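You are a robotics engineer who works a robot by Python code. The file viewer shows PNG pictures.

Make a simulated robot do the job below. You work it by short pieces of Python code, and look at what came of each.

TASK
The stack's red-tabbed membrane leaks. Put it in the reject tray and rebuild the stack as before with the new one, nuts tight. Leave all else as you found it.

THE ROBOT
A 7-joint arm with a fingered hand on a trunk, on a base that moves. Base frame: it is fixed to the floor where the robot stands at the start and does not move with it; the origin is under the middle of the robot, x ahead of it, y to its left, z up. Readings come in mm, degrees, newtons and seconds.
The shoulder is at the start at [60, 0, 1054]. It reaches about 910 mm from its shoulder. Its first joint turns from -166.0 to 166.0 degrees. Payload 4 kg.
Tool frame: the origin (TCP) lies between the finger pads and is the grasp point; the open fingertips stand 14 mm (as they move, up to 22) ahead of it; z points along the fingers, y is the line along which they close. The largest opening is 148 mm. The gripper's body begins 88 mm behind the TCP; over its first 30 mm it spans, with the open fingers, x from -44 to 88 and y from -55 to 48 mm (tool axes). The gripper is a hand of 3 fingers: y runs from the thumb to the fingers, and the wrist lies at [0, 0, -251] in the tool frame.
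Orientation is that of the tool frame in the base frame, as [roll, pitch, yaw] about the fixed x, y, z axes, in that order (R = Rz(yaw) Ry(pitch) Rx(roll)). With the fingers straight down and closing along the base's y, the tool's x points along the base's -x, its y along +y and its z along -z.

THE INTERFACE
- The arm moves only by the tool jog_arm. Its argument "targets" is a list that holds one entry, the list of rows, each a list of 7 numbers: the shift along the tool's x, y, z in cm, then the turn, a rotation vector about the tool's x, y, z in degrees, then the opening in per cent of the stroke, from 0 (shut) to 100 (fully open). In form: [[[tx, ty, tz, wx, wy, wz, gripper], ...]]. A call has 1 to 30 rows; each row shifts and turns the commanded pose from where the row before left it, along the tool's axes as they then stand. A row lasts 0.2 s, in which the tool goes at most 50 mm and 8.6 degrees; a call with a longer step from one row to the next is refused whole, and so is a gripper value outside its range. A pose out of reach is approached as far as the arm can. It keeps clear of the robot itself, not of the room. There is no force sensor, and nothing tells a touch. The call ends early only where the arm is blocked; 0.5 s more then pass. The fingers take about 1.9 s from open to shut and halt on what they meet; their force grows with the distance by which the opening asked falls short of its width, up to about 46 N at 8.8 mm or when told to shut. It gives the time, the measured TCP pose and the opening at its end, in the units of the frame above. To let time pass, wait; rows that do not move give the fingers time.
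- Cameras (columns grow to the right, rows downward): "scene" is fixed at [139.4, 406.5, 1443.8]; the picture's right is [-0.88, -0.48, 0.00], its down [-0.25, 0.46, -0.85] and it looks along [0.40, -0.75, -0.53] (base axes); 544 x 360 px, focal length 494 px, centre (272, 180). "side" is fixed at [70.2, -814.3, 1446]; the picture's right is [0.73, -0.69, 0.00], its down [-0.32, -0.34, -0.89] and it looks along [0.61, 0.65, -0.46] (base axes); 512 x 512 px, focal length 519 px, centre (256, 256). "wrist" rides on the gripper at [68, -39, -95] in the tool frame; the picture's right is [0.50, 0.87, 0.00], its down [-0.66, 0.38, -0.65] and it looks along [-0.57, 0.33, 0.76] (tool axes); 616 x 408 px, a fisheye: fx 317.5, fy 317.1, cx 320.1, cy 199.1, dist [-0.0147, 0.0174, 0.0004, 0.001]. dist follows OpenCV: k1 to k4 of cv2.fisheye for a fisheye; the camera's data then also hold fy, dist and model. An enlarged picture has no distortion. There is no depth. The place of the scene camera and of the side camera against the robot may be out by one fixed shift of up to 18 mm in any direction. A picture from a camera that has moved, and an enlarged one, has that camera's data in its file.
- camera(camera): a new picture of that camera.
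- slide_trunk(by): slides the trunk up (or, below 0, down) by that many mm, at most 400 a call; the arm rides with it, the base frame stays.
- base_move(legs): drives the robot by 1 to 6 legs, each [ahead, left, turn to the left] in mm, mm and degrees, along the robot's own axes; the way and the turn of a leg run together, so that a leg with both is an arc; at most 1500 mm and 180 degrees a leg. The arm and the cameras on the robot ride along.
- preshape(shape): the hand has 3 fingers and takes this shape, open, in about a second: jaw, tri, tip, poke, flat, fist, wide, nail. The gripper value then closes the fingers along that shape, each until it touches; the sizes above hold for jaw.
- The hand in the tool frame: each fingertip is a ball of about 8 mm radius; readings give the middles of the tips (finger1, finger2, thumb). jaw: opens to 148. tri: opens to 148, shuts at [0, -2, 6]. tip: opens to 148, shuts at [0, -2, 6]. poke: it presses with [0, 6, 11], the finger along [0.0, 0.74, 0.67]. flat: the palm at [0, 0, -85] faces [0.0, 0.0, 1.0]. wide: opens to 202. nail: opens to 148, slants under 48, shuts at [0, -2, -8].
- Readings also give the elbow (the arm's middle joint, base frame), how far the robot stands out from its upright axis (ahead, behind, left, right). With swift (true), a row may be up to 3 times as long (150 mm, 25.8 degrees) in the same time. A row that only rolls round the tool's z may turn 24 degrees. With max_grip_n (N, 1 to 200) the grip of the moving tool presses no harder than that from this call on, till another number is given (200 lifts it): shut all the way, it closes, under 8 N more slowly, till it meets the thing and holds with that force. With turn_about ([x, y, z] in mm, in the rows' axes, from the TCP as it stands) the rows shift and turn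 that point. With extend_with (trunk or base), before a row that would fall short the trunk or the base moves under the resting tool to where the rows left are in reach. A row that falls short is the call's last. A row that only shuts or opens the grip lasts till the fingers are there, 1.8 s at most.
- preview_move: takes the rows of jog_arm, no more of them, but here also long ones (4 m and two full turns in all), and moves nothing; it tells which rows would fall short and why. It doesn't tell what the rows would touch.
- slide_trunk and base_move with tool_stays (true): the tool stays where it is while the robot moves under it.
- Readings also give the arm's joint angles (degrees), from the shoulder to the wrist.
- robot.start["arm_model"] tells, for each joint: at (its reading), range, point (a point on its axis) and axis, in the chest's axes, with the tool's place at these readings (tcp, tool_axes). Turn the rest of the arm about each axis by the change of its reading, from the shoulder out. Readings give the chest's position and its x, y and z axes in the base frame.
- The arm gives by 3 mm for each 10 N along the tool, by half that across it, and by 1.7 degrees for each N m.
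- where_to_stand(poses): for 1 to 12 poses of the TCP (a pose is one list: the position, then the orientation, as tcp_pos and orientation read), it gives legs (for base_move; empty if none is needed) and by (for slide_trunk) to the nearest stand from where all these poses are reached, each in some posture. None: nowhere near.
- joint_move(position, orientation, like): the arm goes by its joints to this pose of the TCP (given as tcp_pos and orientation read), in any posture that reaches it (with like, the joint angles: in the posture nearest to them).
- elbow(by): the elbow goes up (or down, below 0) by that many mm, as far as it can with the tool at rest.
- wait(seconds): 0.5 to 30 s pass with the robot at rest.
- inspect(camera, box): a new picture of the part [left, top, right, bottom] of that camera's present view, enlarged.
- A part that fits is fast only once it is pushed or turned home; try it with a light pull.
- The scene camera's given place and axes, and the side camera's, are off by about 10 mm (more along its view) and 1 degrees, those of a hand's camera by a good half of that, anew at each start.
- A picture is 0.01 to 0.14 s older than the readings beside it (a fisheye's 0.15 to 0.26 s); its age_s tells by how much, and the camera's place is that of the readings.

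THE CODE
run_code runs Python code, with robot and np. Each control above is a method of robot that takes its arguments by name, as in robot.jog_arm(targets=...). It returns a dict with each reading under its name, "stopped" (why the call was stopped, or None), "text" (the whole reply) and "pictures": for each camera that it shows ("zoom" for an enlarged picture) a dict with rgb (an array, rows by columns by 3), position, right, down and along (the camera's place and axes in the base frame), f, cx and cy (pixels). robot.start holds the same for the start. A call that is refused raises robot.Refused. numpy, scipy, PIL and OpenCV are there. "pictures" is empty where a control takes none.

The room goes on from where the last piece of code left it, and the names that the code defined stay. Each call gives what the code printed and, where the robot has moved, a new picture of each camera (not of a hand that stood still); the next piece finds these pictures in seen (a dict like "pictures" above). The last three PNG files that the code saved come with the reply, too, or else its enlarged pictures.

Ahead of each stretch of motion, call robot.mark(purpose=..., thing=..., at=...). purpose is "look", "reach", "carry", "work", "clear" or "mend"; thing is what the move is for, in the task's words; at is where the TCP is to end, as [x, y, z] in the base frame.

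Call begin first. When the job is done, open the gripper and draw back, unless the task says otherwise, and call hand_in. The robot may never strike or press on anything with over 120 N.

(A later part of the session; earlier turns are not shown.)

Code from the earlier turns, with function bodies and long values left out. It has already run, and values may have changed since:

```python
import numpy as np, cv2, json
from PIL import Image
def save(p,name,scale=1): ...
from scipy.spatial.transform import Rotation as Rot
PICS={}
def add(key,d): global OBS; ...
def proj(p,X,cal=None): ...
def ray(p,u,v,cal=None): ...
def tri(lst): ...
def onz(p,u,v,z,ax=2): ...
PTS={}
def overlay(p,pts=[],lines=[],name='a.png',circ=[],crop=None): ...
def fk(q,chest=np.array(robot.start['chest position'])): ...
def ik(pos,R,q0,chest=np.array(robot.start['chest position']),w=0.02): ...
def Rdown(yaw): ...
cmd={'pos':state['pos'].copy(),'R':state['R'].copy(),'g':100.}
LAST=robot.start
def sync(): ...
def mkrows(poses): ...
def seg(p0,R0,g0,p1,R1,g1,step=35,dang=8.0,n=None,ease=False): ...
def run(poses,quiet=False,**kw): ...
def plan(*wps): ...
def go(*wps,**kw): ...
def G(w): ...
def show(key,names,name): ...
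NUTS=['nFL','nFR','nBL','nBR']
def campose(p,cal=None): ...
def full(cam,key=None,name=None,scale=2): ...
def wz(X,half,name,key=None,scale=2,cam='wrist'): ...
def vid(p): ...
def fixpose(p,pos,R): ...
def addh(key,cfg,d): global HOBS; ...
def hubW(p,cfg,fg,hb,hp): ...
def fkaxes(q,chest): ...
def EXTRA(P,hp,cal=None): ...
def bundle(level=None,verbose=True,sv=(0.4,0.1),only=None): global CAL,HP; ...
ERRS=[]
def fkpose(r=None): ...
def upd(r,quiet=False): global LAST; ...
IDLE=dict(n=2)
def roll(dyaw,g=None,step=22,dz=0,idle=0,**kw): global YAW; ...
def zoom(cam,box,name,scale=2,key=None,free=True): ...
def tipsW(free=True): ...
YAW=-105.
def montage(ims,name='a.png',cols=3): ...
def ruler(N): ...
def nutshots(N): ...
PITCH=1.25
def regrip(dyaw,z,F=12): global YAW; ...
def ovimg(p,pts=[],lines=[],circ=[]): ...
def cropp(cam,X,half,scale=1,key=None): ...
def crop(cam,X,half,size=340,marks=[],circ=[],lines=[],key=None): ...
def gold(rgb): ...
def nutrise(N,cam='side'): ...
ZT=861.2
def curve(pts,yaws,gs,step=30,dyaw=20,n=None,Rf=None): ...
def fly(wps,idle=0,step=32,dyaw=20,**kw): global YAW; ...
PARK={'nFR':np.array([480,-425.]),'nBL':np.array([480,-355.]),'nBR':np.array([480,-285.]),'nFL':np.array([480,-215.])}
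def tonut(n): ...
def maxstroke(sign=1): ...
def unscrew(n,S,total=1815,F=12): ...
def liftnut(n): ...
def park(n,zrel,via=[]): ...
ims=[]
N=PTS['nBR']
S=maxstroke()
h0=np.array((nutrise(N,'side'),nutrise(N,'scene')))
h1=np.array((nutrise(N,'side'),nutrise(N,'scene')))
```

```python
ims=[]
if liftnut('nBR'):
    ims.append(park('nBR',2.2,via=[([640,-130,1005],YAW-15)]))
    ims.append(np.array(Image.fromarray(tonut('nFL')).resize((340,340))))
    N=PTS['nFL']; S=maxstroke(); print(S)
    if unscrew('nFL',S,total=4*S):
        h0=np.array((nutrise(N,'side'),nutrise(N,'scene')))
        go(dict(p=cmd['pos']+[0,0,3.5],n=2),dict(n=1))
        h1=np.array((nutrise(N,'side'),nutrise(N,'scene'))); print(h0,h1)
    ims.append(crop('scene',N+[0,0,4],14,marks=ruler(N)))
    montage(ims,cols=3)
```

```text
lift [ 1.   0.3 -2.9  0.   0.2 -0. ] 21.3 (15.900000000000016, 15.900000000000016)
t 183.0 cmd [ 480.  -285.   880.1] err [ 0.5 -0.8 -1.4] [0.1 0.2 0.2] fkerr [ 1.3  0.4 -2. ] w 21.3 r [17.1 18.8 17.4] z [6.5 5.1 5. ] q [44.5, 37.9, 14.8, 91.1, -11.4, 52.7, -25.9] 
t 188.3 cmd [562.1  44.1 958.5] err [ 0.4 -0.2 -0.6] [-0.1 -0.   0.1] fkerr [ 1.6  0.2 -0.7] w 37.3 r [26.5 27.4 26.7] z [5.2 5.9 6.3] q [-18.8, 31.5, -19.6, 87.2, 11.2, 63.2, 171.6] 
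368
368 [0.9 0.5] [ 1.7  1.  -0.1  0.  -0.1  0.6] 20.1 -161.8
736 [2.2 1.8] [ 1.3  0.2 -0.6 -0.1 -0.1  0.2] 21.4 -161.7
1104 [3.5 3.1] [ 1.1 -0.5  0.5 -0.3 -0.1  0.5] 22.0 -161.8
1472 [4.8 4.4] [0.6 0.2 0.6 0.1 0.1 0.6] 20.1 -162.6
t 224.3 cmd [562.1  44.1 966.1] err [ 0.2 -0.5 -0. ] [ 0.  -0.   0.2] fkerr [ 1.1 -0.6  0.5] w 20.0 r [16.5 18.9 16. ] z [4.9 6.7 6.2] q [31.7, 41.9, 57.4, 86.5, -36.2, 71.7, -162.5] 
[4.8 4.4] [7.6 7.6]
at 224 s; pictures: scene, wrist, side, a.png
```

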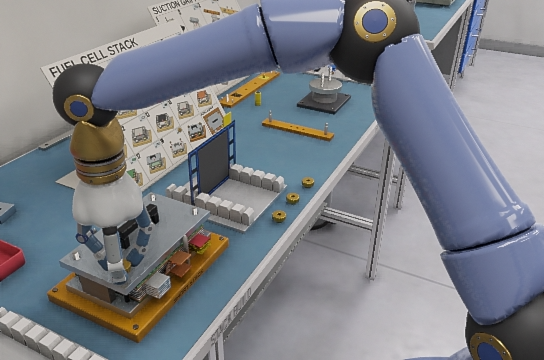

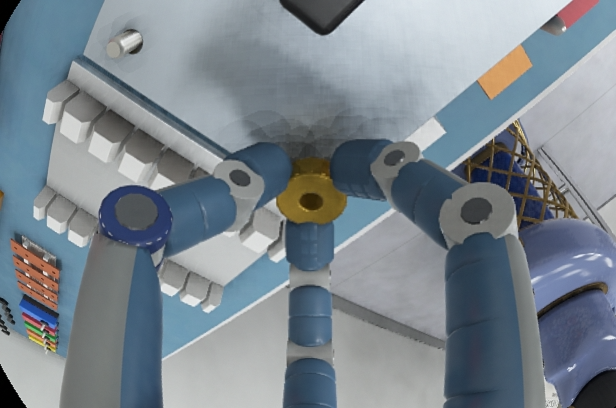

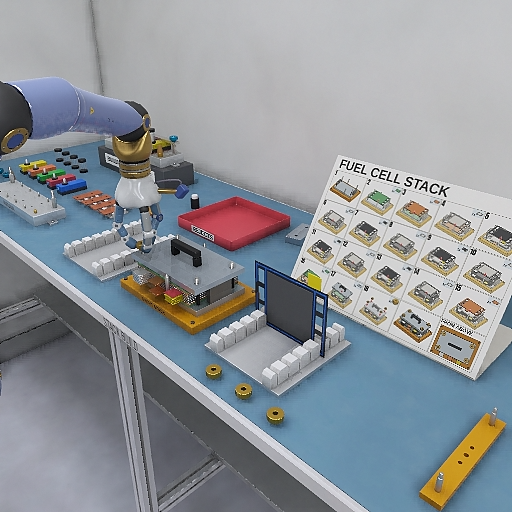

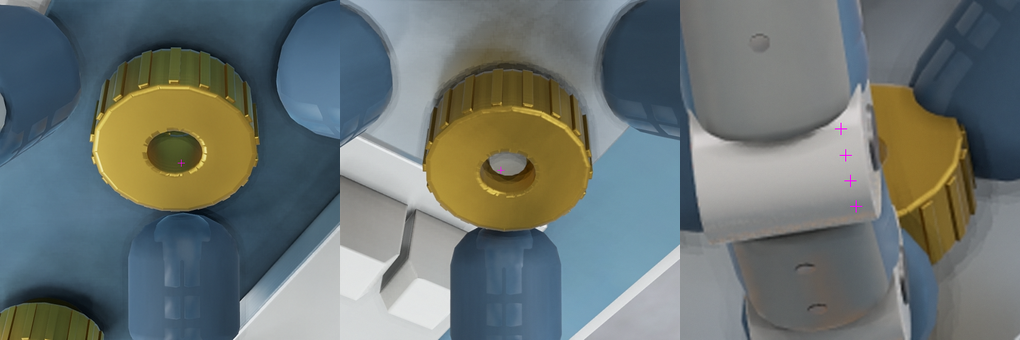

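```python
if liftnut('nFL'):
    im=park('nFL',2.2,via=[([545,20,1003],YAW-15)])
H=np.array([608.7,-44,965])
p=cropp('scene',H,32,scale=2,key='c9'); save(p,'a.png',2)
p=cropp('wrist',H,70,scale=1.5,key='w9'); save(p,'b.png',1.5)
print(tri([('s0',384,240),('c0',466,244)]),tri([('s0',587,314),('c0',588,121)]))
```

```text
lift [-0.3  0.7  0.7  0.1  0.1  0. ] 19.9 (15.900000000000016, 15.900000000000016)
t 229.5 cmd [ 480.  -215.   880.1] err [1.3 1.  0.6] [0.  0.2 0. ] fkerr [1.  0.2 0.7] w 19.3 r [17.9 20.2 14.4] z [5.3 5.6 5.8] q [38.8, 32.7, 15.6, 100.3, -11.3, 48.6, -18.1] 
Traceback (most recent call last):
  File "code37", line 6, in <module>
    p=cropp('wrist',H,70,scale=1.5,key='w9'); save(p,'b.png',1.5)
  File "code29", line 15, in cropp
    return zoom(cam,[max(0,u-hw),max(0,v-half),min(W,u+hw),min(H,v+half)],None,scale=scale,key=key)
  File "code25", line 5, in zoom
    p=_zoom(cam,box,name,scale,key)
  File "code6", line 7, in zoom
    r=robot.inspect(camera=cam,box=[int(b) for b in box]); p=dict(r['pictures']['zoom'])
Refused: 828 is not a number from 0 to 616
at 231 s; pictures: scene, wrist, side, a.png
```

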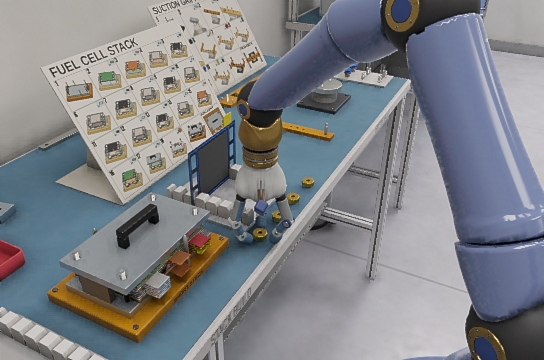

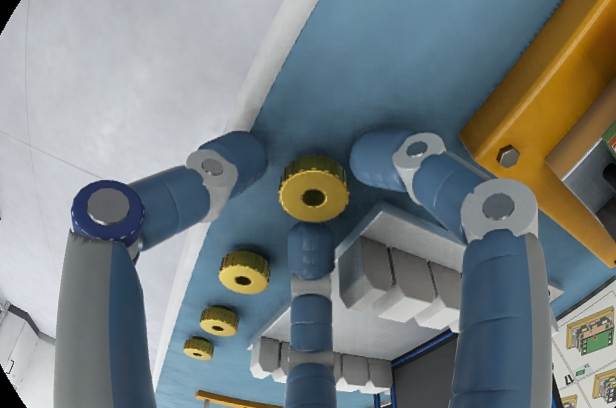

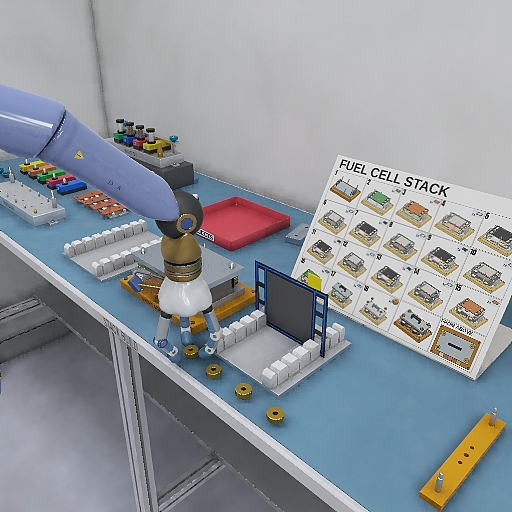

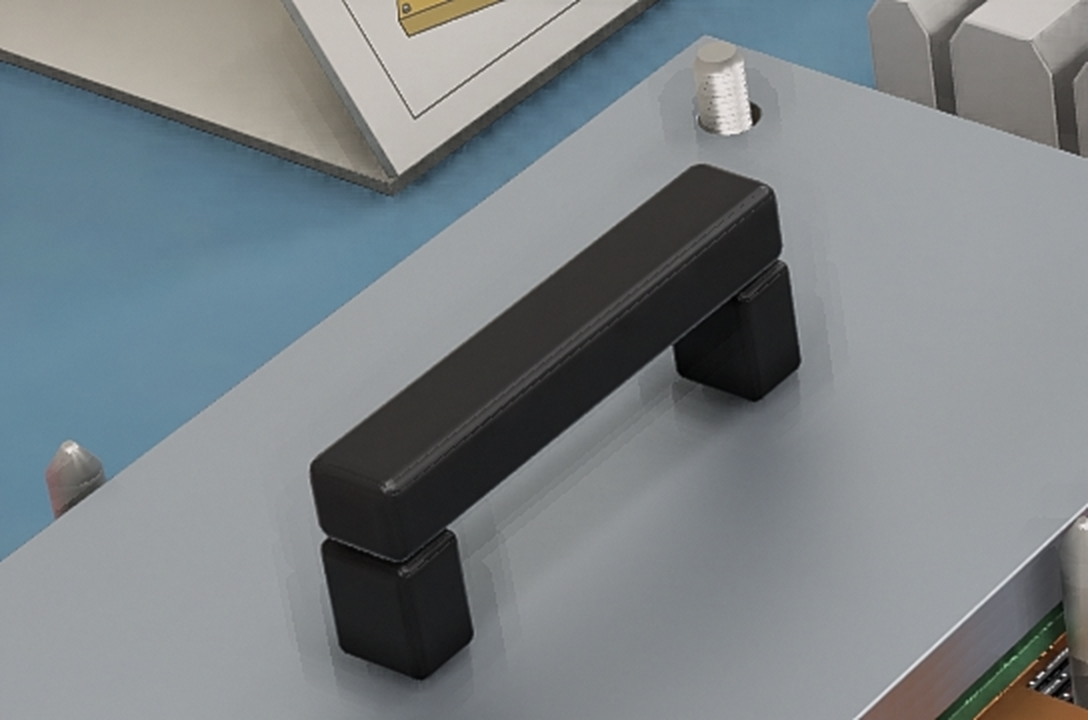

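```python
C0=np.mean([PTS[n] for n in NUTS],axis=0); d=(PTS['nFL']-PTS['nFR']+PTS['nBL']-PTS['nBR']); TH=np.degrees(np.arctan2(-d[0],d[1])); print(C0,TH)
RS=Rot.from_euler('z',TH,degrees=True).as_matrix()
def SW(x,y,z): return np.array([C0[0],C0[1],0])+RS@np.array([x,y,z],float)
def WS(P): return RS.T@(np.array(P)-[C0[0],C0[1],0])
for n in ['nFL','nBR','eFL','eFR','eBR','pF','pB','gFL','gFR','cFL','cFR','rFL','rFR','rBL']: print(n,WS(PTS[n]))
print('handle',WS(tri([('s0',384,240),('c9',392,487)])),WS(tri([('s0',587,314),('c9',698,163)])))
print('post feet',[WS(onz('c9',*uv,940.7)) for uv in [(339,648),(421,680),(473,637),(756,402),(801,366),(678,374)]])
X=SW(-7,42,0); print('bar underside',onz('c9',403,562,X[1],ax=1),'top',onz('c9',392,487,X[1],ax=1))
print(ik(np.array([548,393,886.]),Rdown(181),LAST['joint angles']),ik(np.array([548,393,960.]),Rdown(181),LAST['joint angles']))
print('manifold',[onz('s8',*uv,ZT) for uv in [(152,324),(283,288),(218,322),(250,312)]],'rack',onz('s8',267,447,ZT))
```

```text
[608.71 -44.34 955.95] 0.9291518323390642
nFL [-45.12  89.19 955.97]
nBR [ 45.   -89.32 955.94]
eFL [-63.69 106.11 940.73]
eFR [ -63.61 -106.67  940.61]
eBR [  63.74 -106.21  940.68]
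pF [-69.48 -27.35 944.89]
pB [ 68.61  27.56 944.76]
gFL [-88.68  68.34 920.89]
gFR [-88.6   40.74 921.01]
cFL [-88.7   13.63 922.84]
cFR [-88.72 -13.97 922.87]
rFL [-88.71 -41.36 918.15]
rFR [-88.95 -68.75 918.36]
rBL [-65.42 -41.61 918.77]
handle [ -7.21  39.63 974.09] [  6.22 -40.72 973.59]
post feet [array([  7.92,  40.22, 940.7 ]), array([ -6.7,  40.2, 940.7]), array([ -6.76,  29.7 , 940.7 ]), array([ -6.92, -31.73, 940.7 ]), array([ -7.16, -41.92, 940.7 ]), array([  7.6 , -31.78, 940.7 ])]
bar underside [598.57  -2.46 963.59] top [598.02  -2.46 976.5 ]
(array([-28.05,  61.05,  27.48,  48.4 , -24.73,  74.97, -42.  ]), np.float64(0.0413933329883771)) (array([-29.96,  58.35,  26.81,  39.57, -22.67,  85.42, -44.28]), np.float64(0.06094850095545079))
manifold [array([517.39, 520.88, 861.2 ]), array([604.06, 518.09, 861.2 ]), array([549.14, 494.9 , 861.2 ]), array([570.92, 495.84, 861.2 ])] rack [493.58 308.56 861.2 ]
at 231 s; pictures: none, as the robot has not moved
```

```python
HG=SW(4.5,0,966.5)
robot.mark(purpose='reach',thing='end plate handle',at=list(HG))
p=cmd['pos']
fly([([p[0],p[1],p[2]+45],90,G(38)),([505,-175,1000],90,G(44)),(HG+[0,0,40],90+TH,G(52)),(HG,90+TH,G(52))],idle=1,dyaw=8)
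go(dict(g=0,n=1),IDLE,max_grip_n=16); print(LAST['fingertips'])
montage([crop('wrist',cmd['pos']+[0,0,-2],90,size=500),crop('scene',cmd['pos'],30,size=500,circ=[(t,8) for t in tipsW()])],cols=2)
```

```text
t 234.2 cmd [613.2 -44.3 966.5] err [-1.3  0.2  0.8] [-0.   0.2  0.1] fkerr [-1.1 -0.   1.7] w 50.7 r [35.2 33.6 33.6] z [5.8 6.1 6.4] q [15.3, 39.6, 18.2, 71.5, -12.2, 70.9, 2.0] 
t 236.1 cmd [613.2 -44.3 966.5] err [ 1.1 -0.5  0.4] [-0.   0.1  0.2] fkerr [ 0.2 -0.3  1.9] w 17.6 r [19.3 10.3 20.2] z [7.1 7.8 5.9] q [15.3, 39.7, 18.2, 71.3, -12.2, 70.9, 1.9] 
[[16.9, 9.4, 7.1], [-7.4, 7.2, 7.8], [-0.3, -20.2, 5.9]]
at 236 s; pictures: scene, wrist, side, a.png
```

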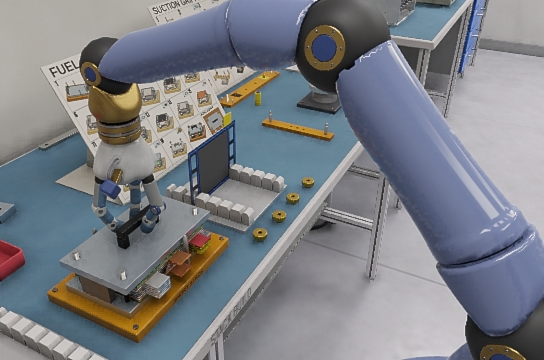

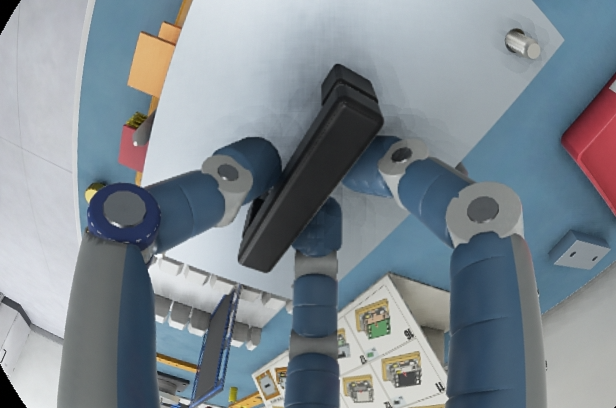

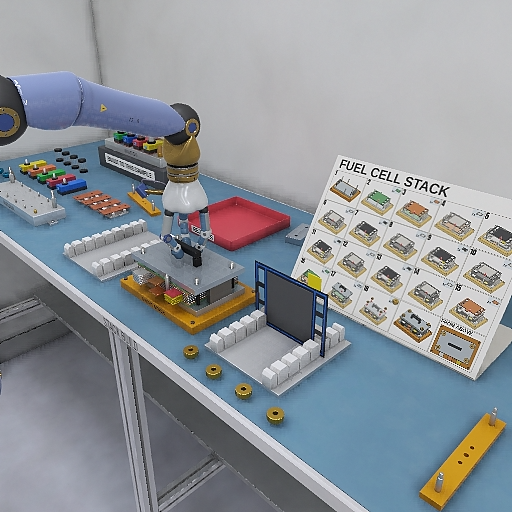

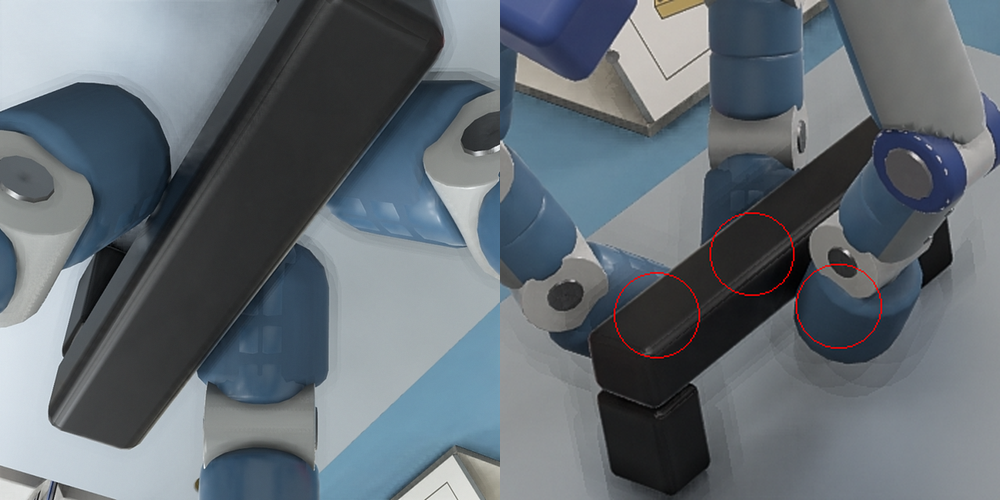

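```python
robot.mark(purpose='carry',thing='end plate',at=[548,393,886])
go(dict(p=HG+[0,0,9],n=3),IDLE); print(LAST['fingertips'])
def plate_lines(z,hx=63.8,hy=106.4): return [[SW(-hx,-hy,z),SW(-hx,hy,z),SW(hx,hy,z),SW(hx,-hy,z),SW(-hx,-hy,z)]]
p=zoom('side',[115,215,265,345],None,key='t'); ovimg(p,lines=plate_lines(940.7+9)).save('a.png')
p=zoom('scene',[35,175,245,345],None,key='t2'); ovimg(p,lines=plate_lines(940.7+9)).save('b.png')
```

```text
t 237.4 cmd [613.2 -44.3 975.5] err [ 0.2  0.2 -1.9] [-0.   0.1  0.1] fkerr [ 0.9  0.4 -3. ] w 15.8 r [10.7  6.6 20.2] z [2.8 4.4 5.9] q [15.2, 39.5, 18.2, 70.6, -12.1, 71.8, 1.9] 
[[8.8, 6.1, 2.8], [-2.4, 6.1, 4.4], [-0.3, -20.2, 5.9]]
at 237 s; pictures: scene, wrist, side, a.png, b.png
```

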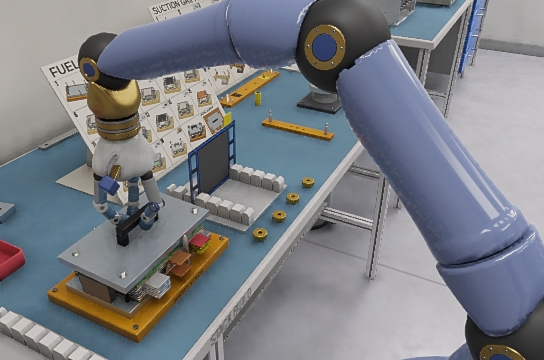

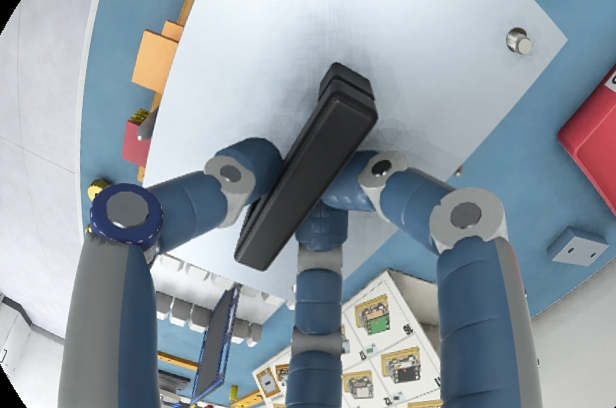

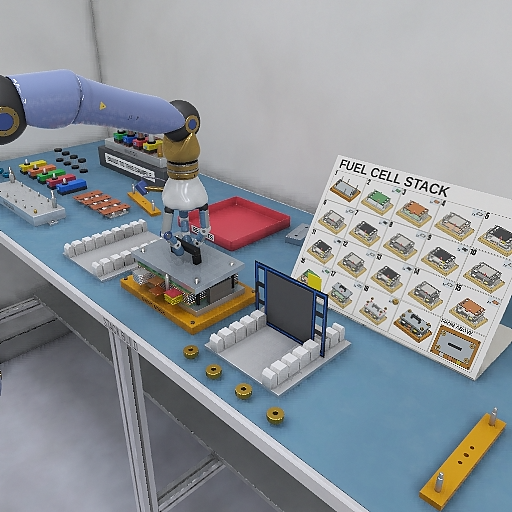

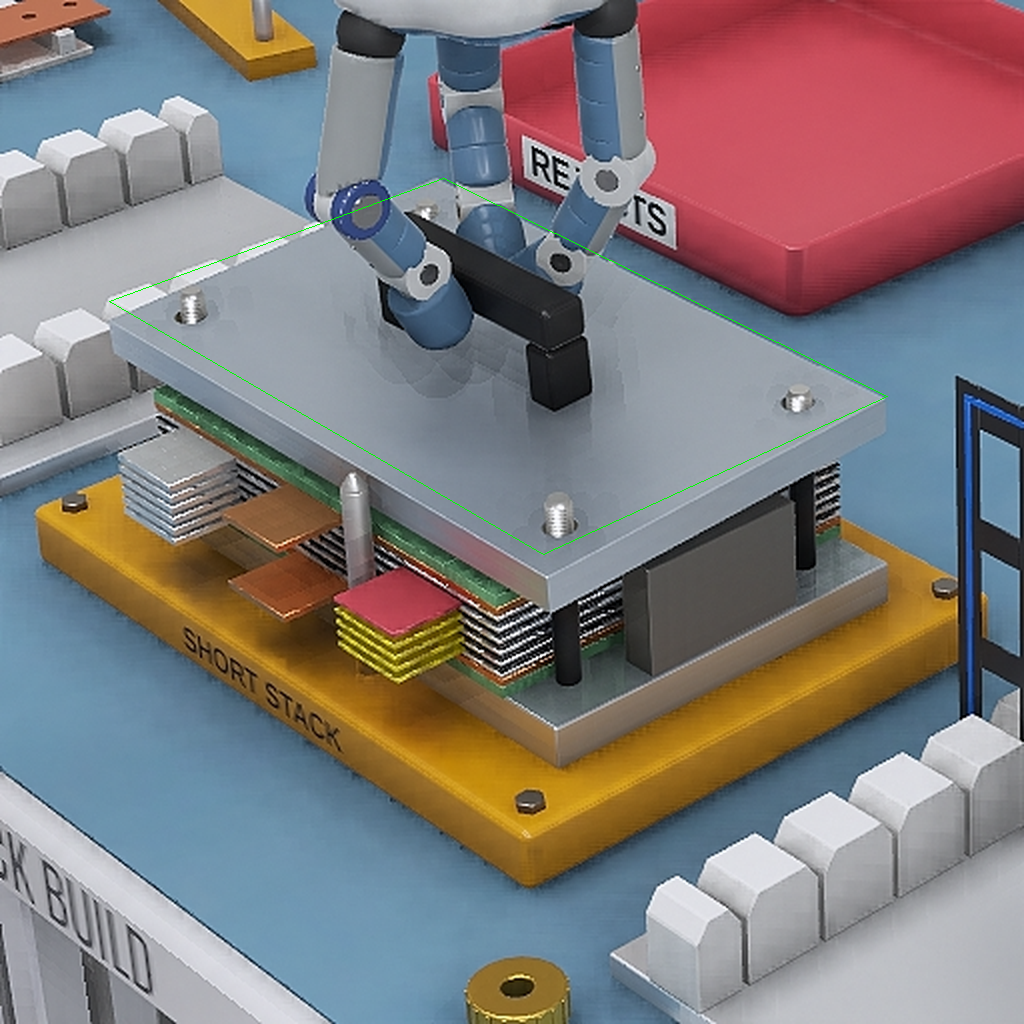

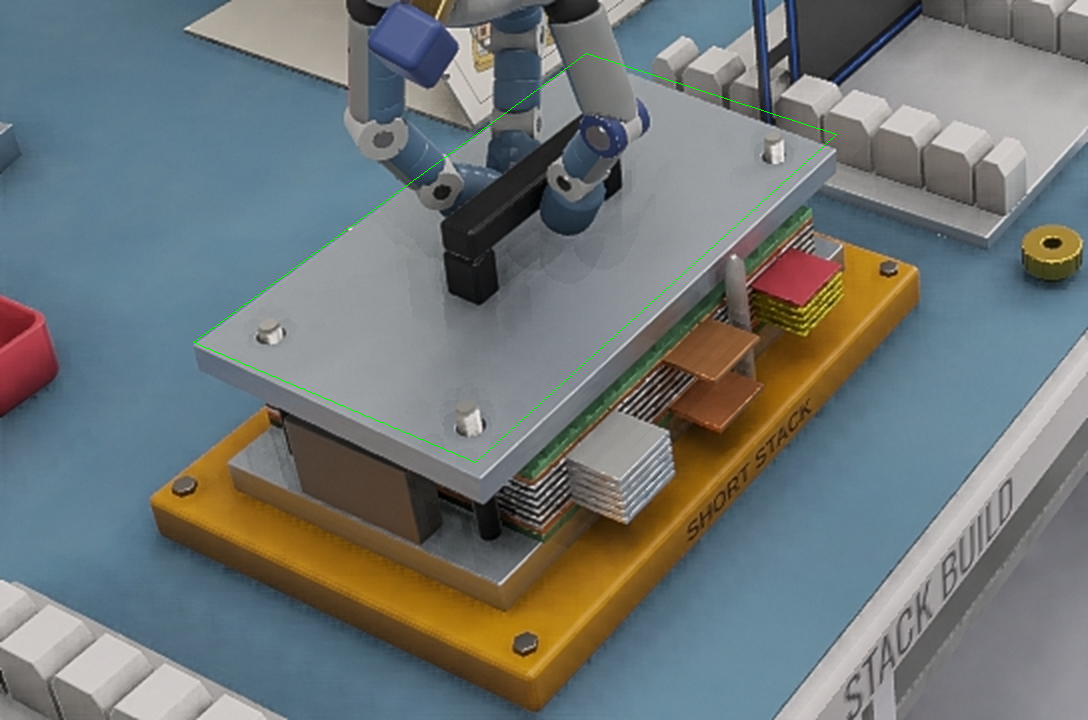

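```python
A=zoom('wrist',[200,60,440,300],None,key='t')['rgb']
go(dict(p=HG+[0,0,22],n=4),dict(n=3)); print(LAST['fingertips'])
B=zoom('wrist',[200,60,440,300],None,key='t')['rgb']
Image.fromarray(np.hstack([A,B])).save('a.png')
p=zoom('side',[115,205,265,335],None,key='t',scale=1.5); ovimg(p,lines=plate_lines(940.7+22)).save('b.png')
```

```text
t 239.0 cmd [613.2 -44.3 988.5] err [ 0.4  0.5 -0.4] [ 0.  -0.1  0.1] fkerr [ 0.8 -1.3  1.8] w 15.7 r [11.5  6.3 20.2] z [2.1 5.5 5.9] q [16.3, 39.0, 20.3, 68.9, -13.1, 74.2, 2.4] 
[[9.9, 5.9, 2.1], [-3.6, 5.2, 5.5], [-0.3, -20.2, 5.9]]
at 239 s; pictures: scene, wrist, side, a.png, b.png
```

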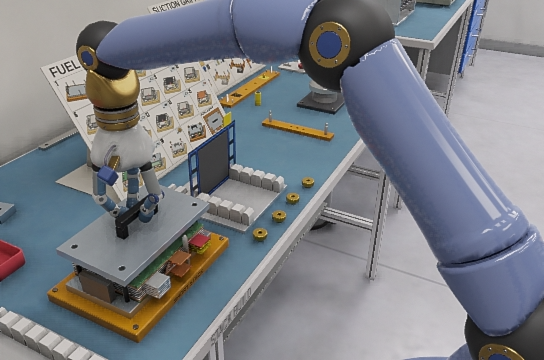

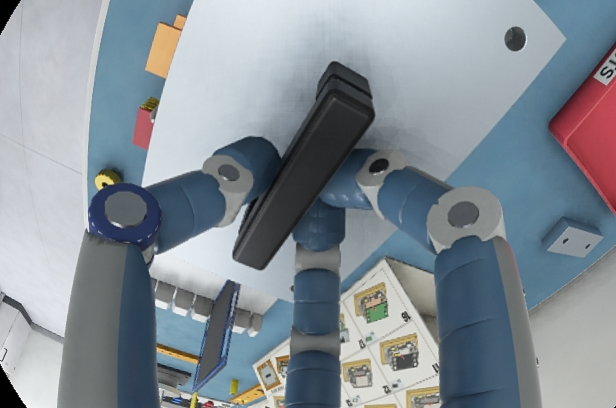

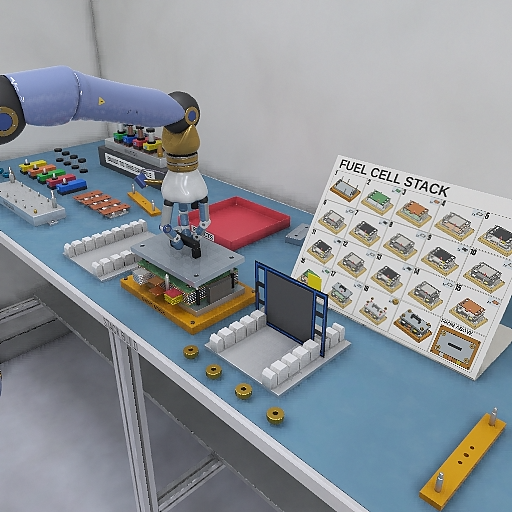

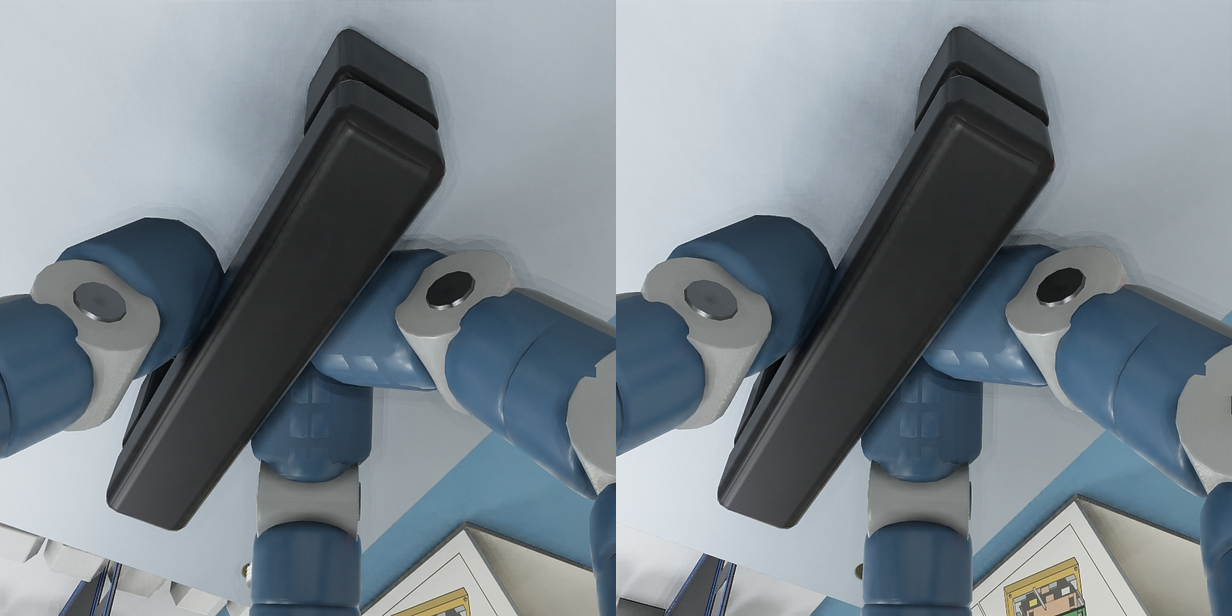

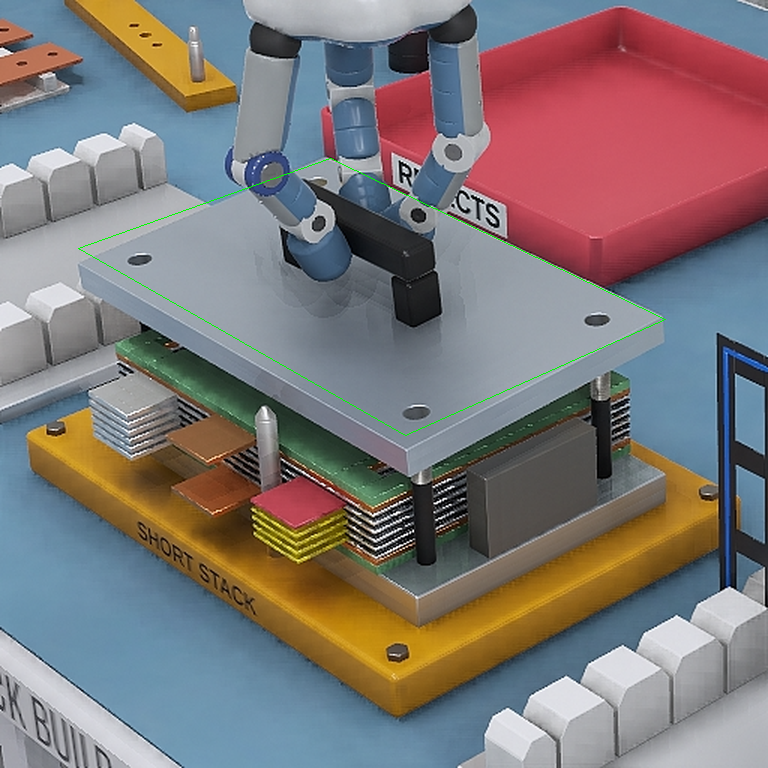

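```python
EP=np.array([549,402,902.5])
fly([(HG+[0,0,43],90+TH),([598,150,1006],135),([562,350,968],178),([549,402,935],180+TH),([549,402,912],180+TH)],idle=2,step=24,dyaw=5); print(LAST['fingertips'])
p=zoom('side',[0,150,130,280],'a.png',key='t',scale=1.5)
```

```text
t 245.6 cmd [549. 402. 912.] err [ 0.1  1.  -1.5] [-0.   0.1 -0.1] fkerr [ 0.7  0.2 -0.9] w 15.8 r [10.9  5.2 21.1] z [3.5 4.4 5.6] q [-27.5, 63.0, 35.2, 42.1, -31.2, 81.3, -40.4] 
[[10.2, 3.9, 3.5], [-1.6, 5.0, 4.4], [0.0, -21.1, 5.6]]
at 246 s; pictures: scene, wrist, side, a.png
```

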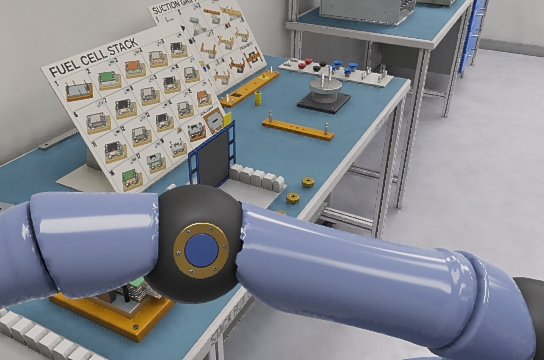

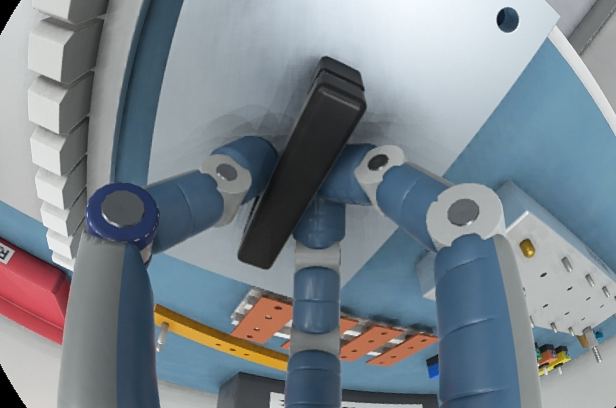

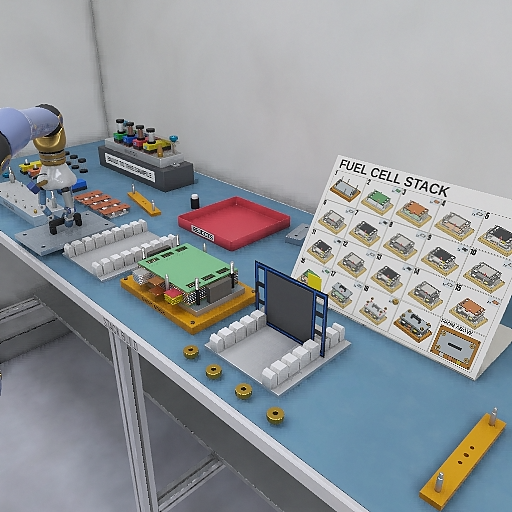

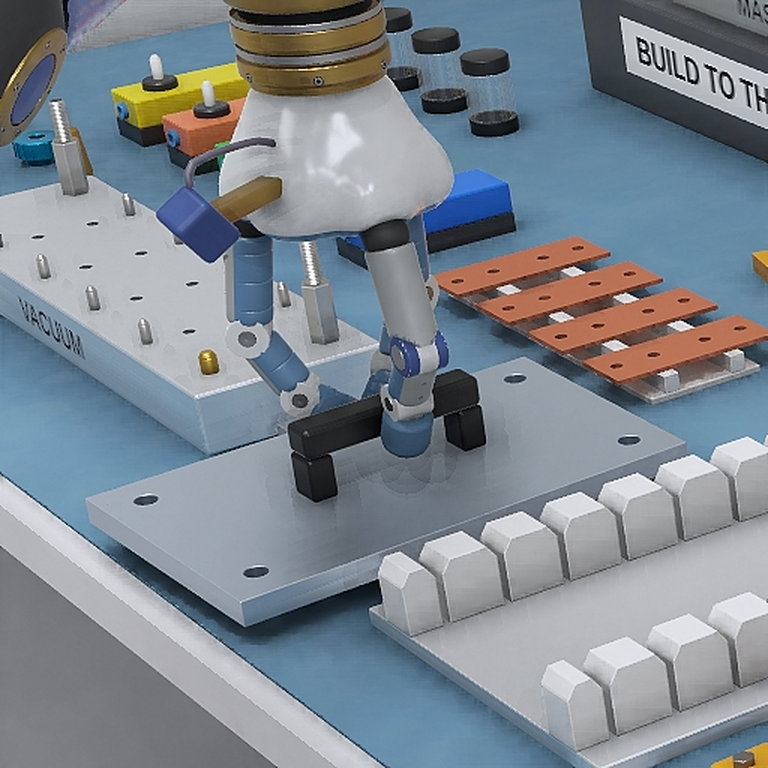

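```python
go(dict(p=[549,402,902],n=4),dict(n=1))
robot.mark(purpose='clear',thing='end plate',at=[549,402,945])
go(dict(g=G(54),n=1),dict(n=1))
p=zoom('side',[125,232,255,332],'a.png',key='s10')
p=zoom('side',[180,255,245,315],'b.png',key='s11')
```

```text
t 246.7 cmd [549. 402. 902.] err [-0.2  1.3 -0.7] [-0.   0.1 -0.1] fkerr [-0.1  0.6 -0.5] w 15.9 r [12.9  5.2 21.1] z [3.1 4.4 5.6] q [-27.4, 63.4, 35.0, 43.1, -31.3, 80.1, -40.0] 
t 248.5 cmd [549. 402. 902.] err [-0.6 -0.2 -0.3] [-0.   0.1 -0.1] fkerr [-0.3  0.3  0.5] w 54.8 r [34.  35.7 35.1] z [6.4 6.2 6.5] q [-27.4, 63.3, 35.0, 43.1, -31.3, 80.1, -40.0]
at 249 s; pictures: scene, wrist, side, a.png, b.png
```

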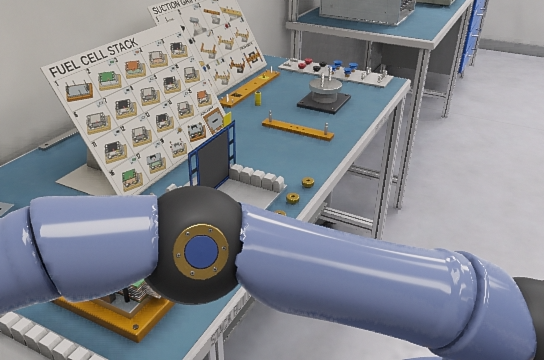

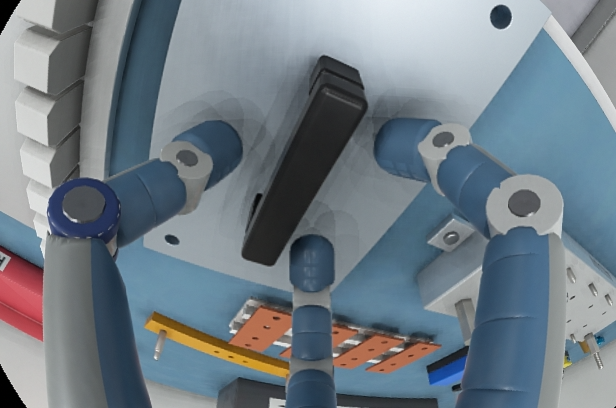

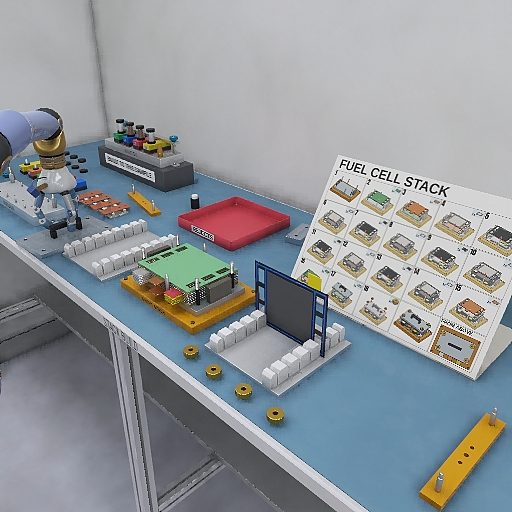

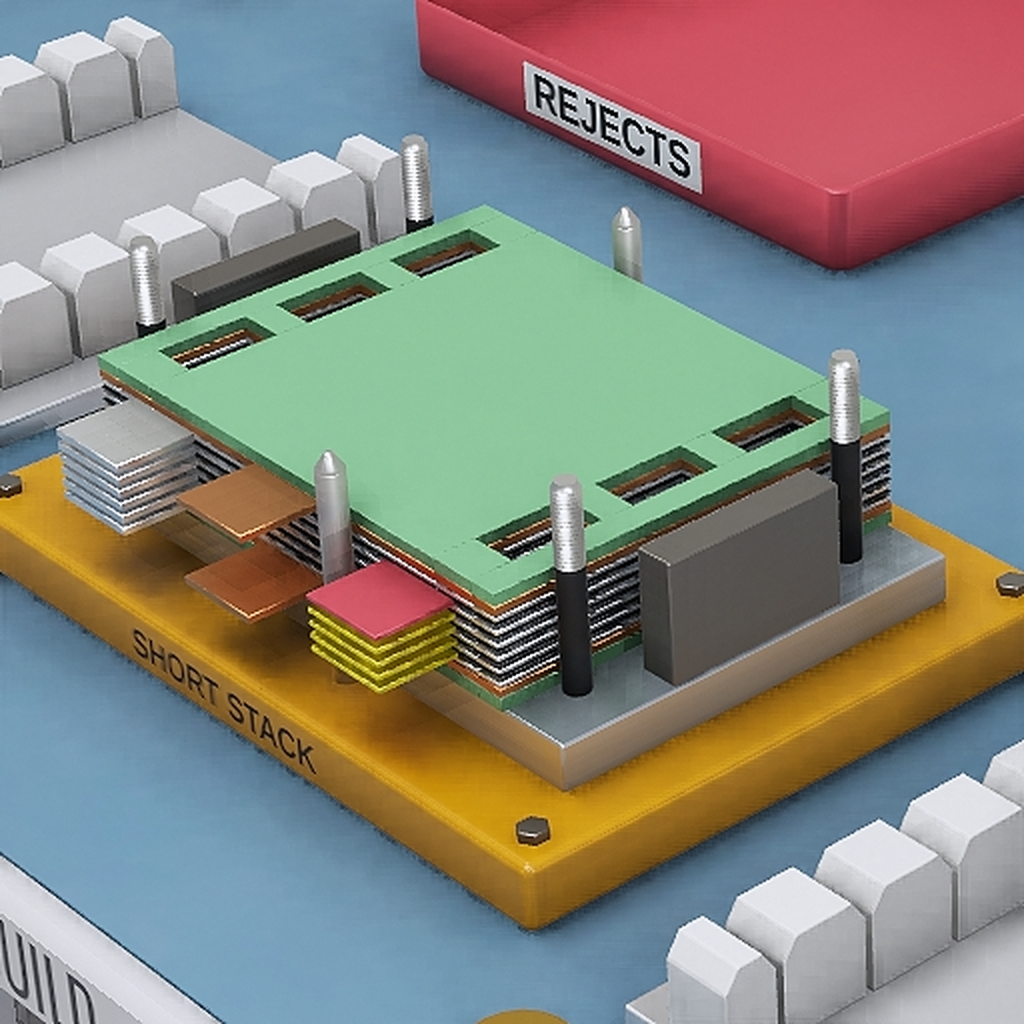

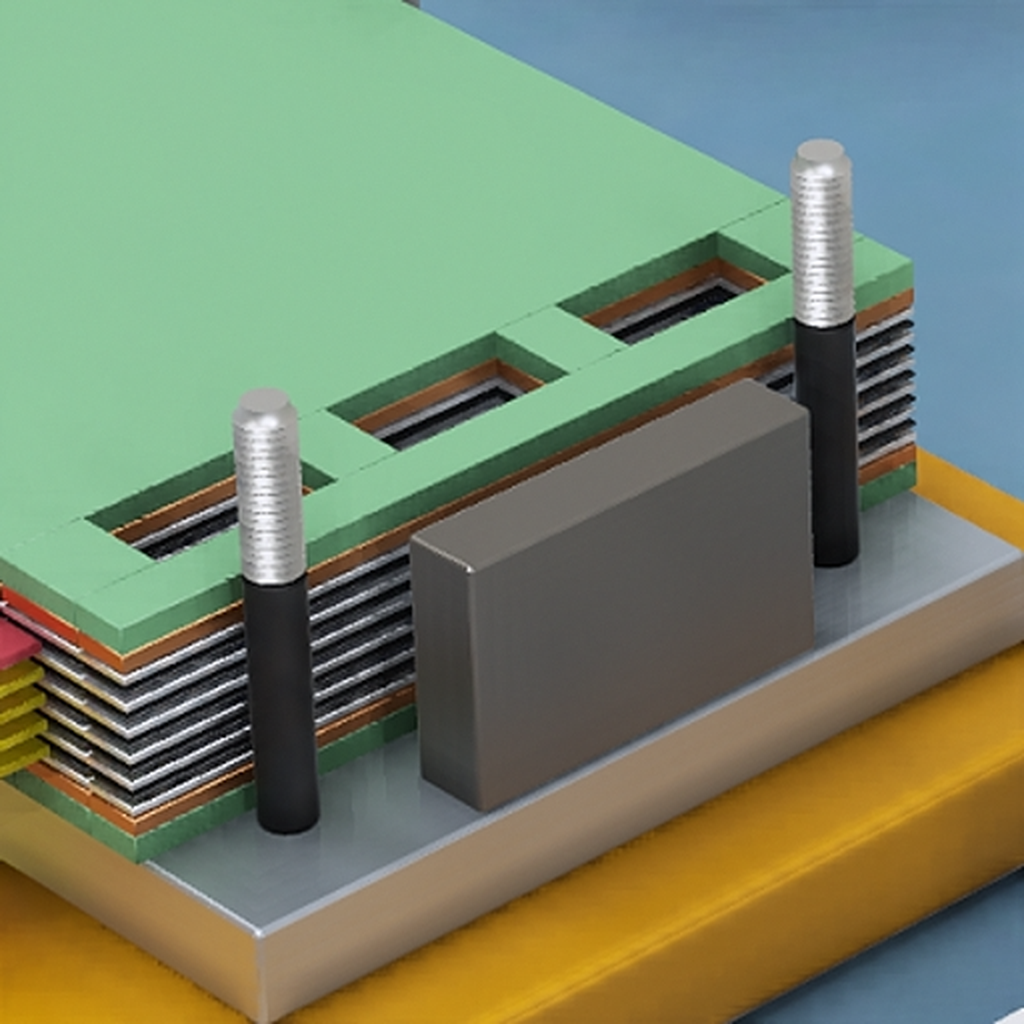

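```python
def onplaneS(p,u,v,ax,val):
    if isinstance(p,str): p=PICS[p]
    o,d=ray(p,u,v); o=WS(o); d=RS.T@d; return o+d*(val-o[ax])/d[ax]
for nm,uv in dict(green_top=(123,627),cu_top=(124,654),cu_bot=(125,672),b6=(127,680),b5=(128,707),b4=(129,734),b1=(133,812),cu2top=(134,820),g2top=(135,837),g2bot=(137,863)).items(): print(nm,onplaneS('s11',*uv,0,-65.3),onplaneS('s11',*uv,1,-84.6))
zg=onplaneS('s11',123,627,1,-84.6)[2]
print('corners',[onplaneS('s10',*uv,2,zg) for uv in [(98,356),(485,204),(889,410),(495,595)]])
print('block foot',[onplaneS('s11',*uv,2,893.6) for uv in [(421,777),(483,811),(815,648)]])
print('block top',onplaneS('s11',470,567,1,-104.5),'rod top',onplaneS('s11',265,402,1,-89.3),onplaneS('s11',820,151,1,-89.3))
print('windows',[onplaneS('s11',*uv,2,zg) for uv in [(85,518),(327,409),(497,334),(563,373),(717,231),(790,271)]])
# empty rack teeth
T=[tri([('s2',*a),('w2',*b)]) for a,b in [((300,608),(460,318)),((267,596),(494,302))]]
print(T)
p=zoom('side',[55,210,175,290],'a.png',key='s12')
```

```text
green_top [-65.3  -85.84 928.26] [-64.4  -84.6  927.33]
cu_top [-65.3  -85.66 924.39] [-64.53 -84.6  923.6 ]
cu_bot [-65.3  -85.6  921.84] [-64.57 -84.6  921.08]
b6 [-65.3  -85.89 920.84] [-64.36 -84.6  919.86]
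b5 [-65.3  -85.71 916.95] [-64.5 -84.6 916.1]
b4 [-65.3  -85.52 913.05] [-64.63 -84.6  912.33]
b1 [-65.3  -85.21 901.78] [-64.86 -84.6  901.3 ]
cu2top [-65.3  -85.3  900.67] [-64.79 -84.6  900.12]
g2top [-65.3  -85.26 898.21] [-64.83 -84.6  897.69]
g2bot [-65.3  -85.29 894.48] [-64.8  -84.6  893.93]
corners [array([-65.1 ,  84.58, 927.33]), array([ 64.71,  85.46, 927.33]), array([ 64.36, -84.43, 927.33]), array([-64.89, -85.34, 927.33])]
block foot [array([-27.47, -93.5 , 893.6 ]), array([ -27.01, -104.81,  893.6 ]), array([  27.64, -105.23,  893.6 ])]
block top [ -26.98 -104.5   928.41] rod top [-44.8  -89.3  952.39] [ 44.65 -89.3  952.74]
windows [array([-51.96, -61.12, 927.33]), array([-13.92, -61.16, 927.33]), array([ 13.63, -61.49, 927.33]), array([ 13.09, -75.  , 927.33]), array([ 51.73, -60.75, 927.33]), array([ 51.31, -75.4 , 927.33])]
[array([502.17, 146.59, 896.93]), array([494.11, 153.5 , 897.92])]
at 249 s; pictures: a.png
```

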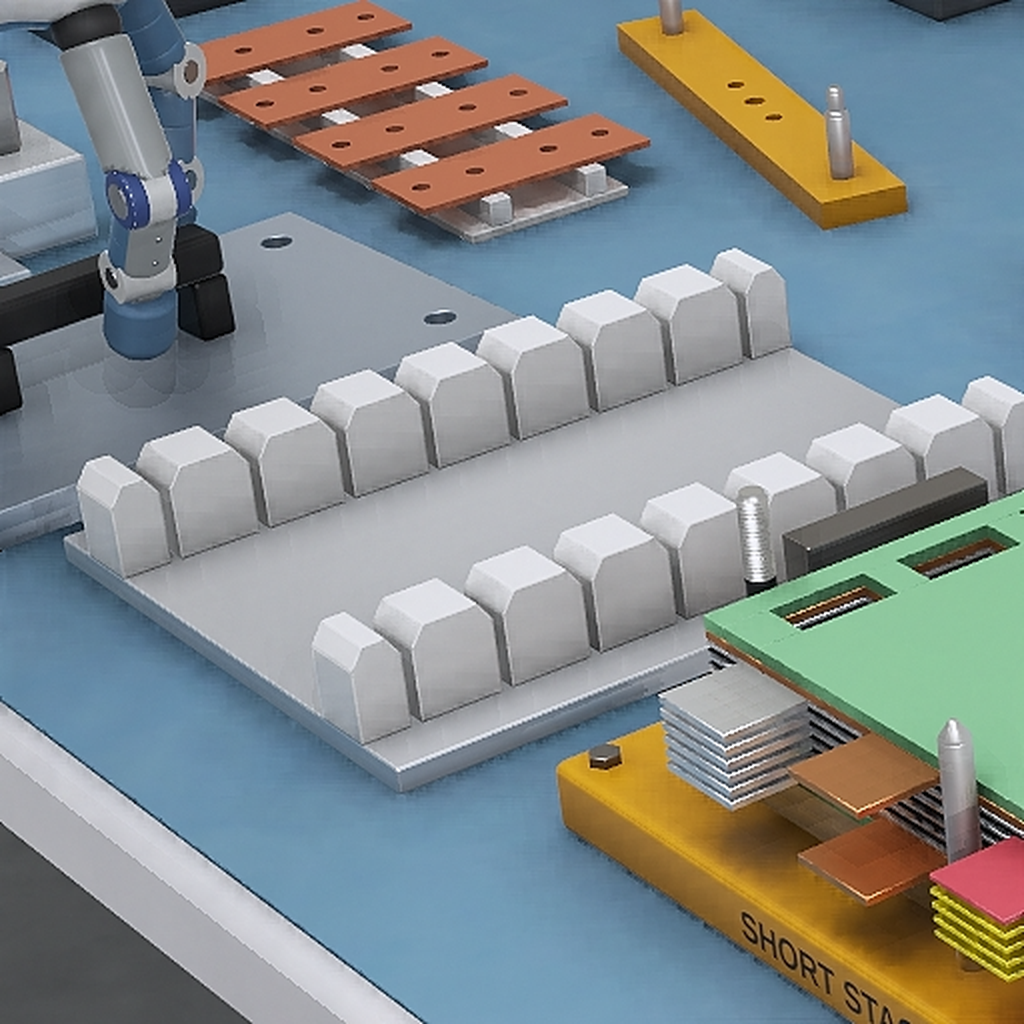

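```python
robot.mark(purpose='reach',thing='green insulator',at=list(SW(-15,0,920)))
fly([([549,400,950],YAW,G(56)),([570,290,1000],215,100)],dyaw=8)
r=upd(robot.preshape(shape='wide')); print(r['fingertips'],r['gripper_width']); cmd['g']=100.
WIDE=202.
def GW(r): return float(np.clip((2*r-16)/WIDE*100,0,100))
fly([(SW(-15,60,1000),255,GW(89))],idle=2,dyaw=8); print(LAST['fingertips'])
p=zoom('side',[80,160,230,290],'a.png',key='s13')
p=zoom('scene',[0,130,200,300],'b.png',key='c13')
```

```text
t 250.9 cmd [ 570.  290. 1000.] err [-2.   1.  -1.9] [ 0.3 -0.1  0.3] fkerr [-1.2  0.7 -1.1] w 131.5 r [78.3 78.7 78. ] z [6.3 6.2 5.7] q [-9.8, 50.0, 44.3, 56.1, -32.3, 84.2, -79.9] 
t 252.0 cmd [ 570.  290. 1000.] err [-2.2  1.  -1.9] [ 0.3 -0.   0.2] fkerr [-1.1  0.4 -0.6] w 201.8 r [110.1 110.4 107.8] z [-10.9 -12.6 -13.3] q [-9.8, 50.0, 44.3, 56.0, -32.3, 84.3, -79.8] 
[[95.1, 55.5, -10.9], [-95.7, 55.1, -12.6], [-0.3, -107.8, -13.3]] 201.8
t 256.7 cmd [ 592.7   15.4 1000. ] err [ 0.3  0.4 -1. ] [-0.  -0.1  0.3] fkerr [1.2 0.3 0.5] w 155.7 r [88.4 88.7 88.8] z [3.2 1.8 1.9] q [29.6, 43.2, 54.5, 75.1, -34.6, 78.5, -141.6] 
[[76.4, 44.5, 3.2], [-77.4, 43.3, 1.8], [-0.3, -88.8, 1.9]]
at 257 s; pictures: scene, wrist, side, a.png, b.png
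```

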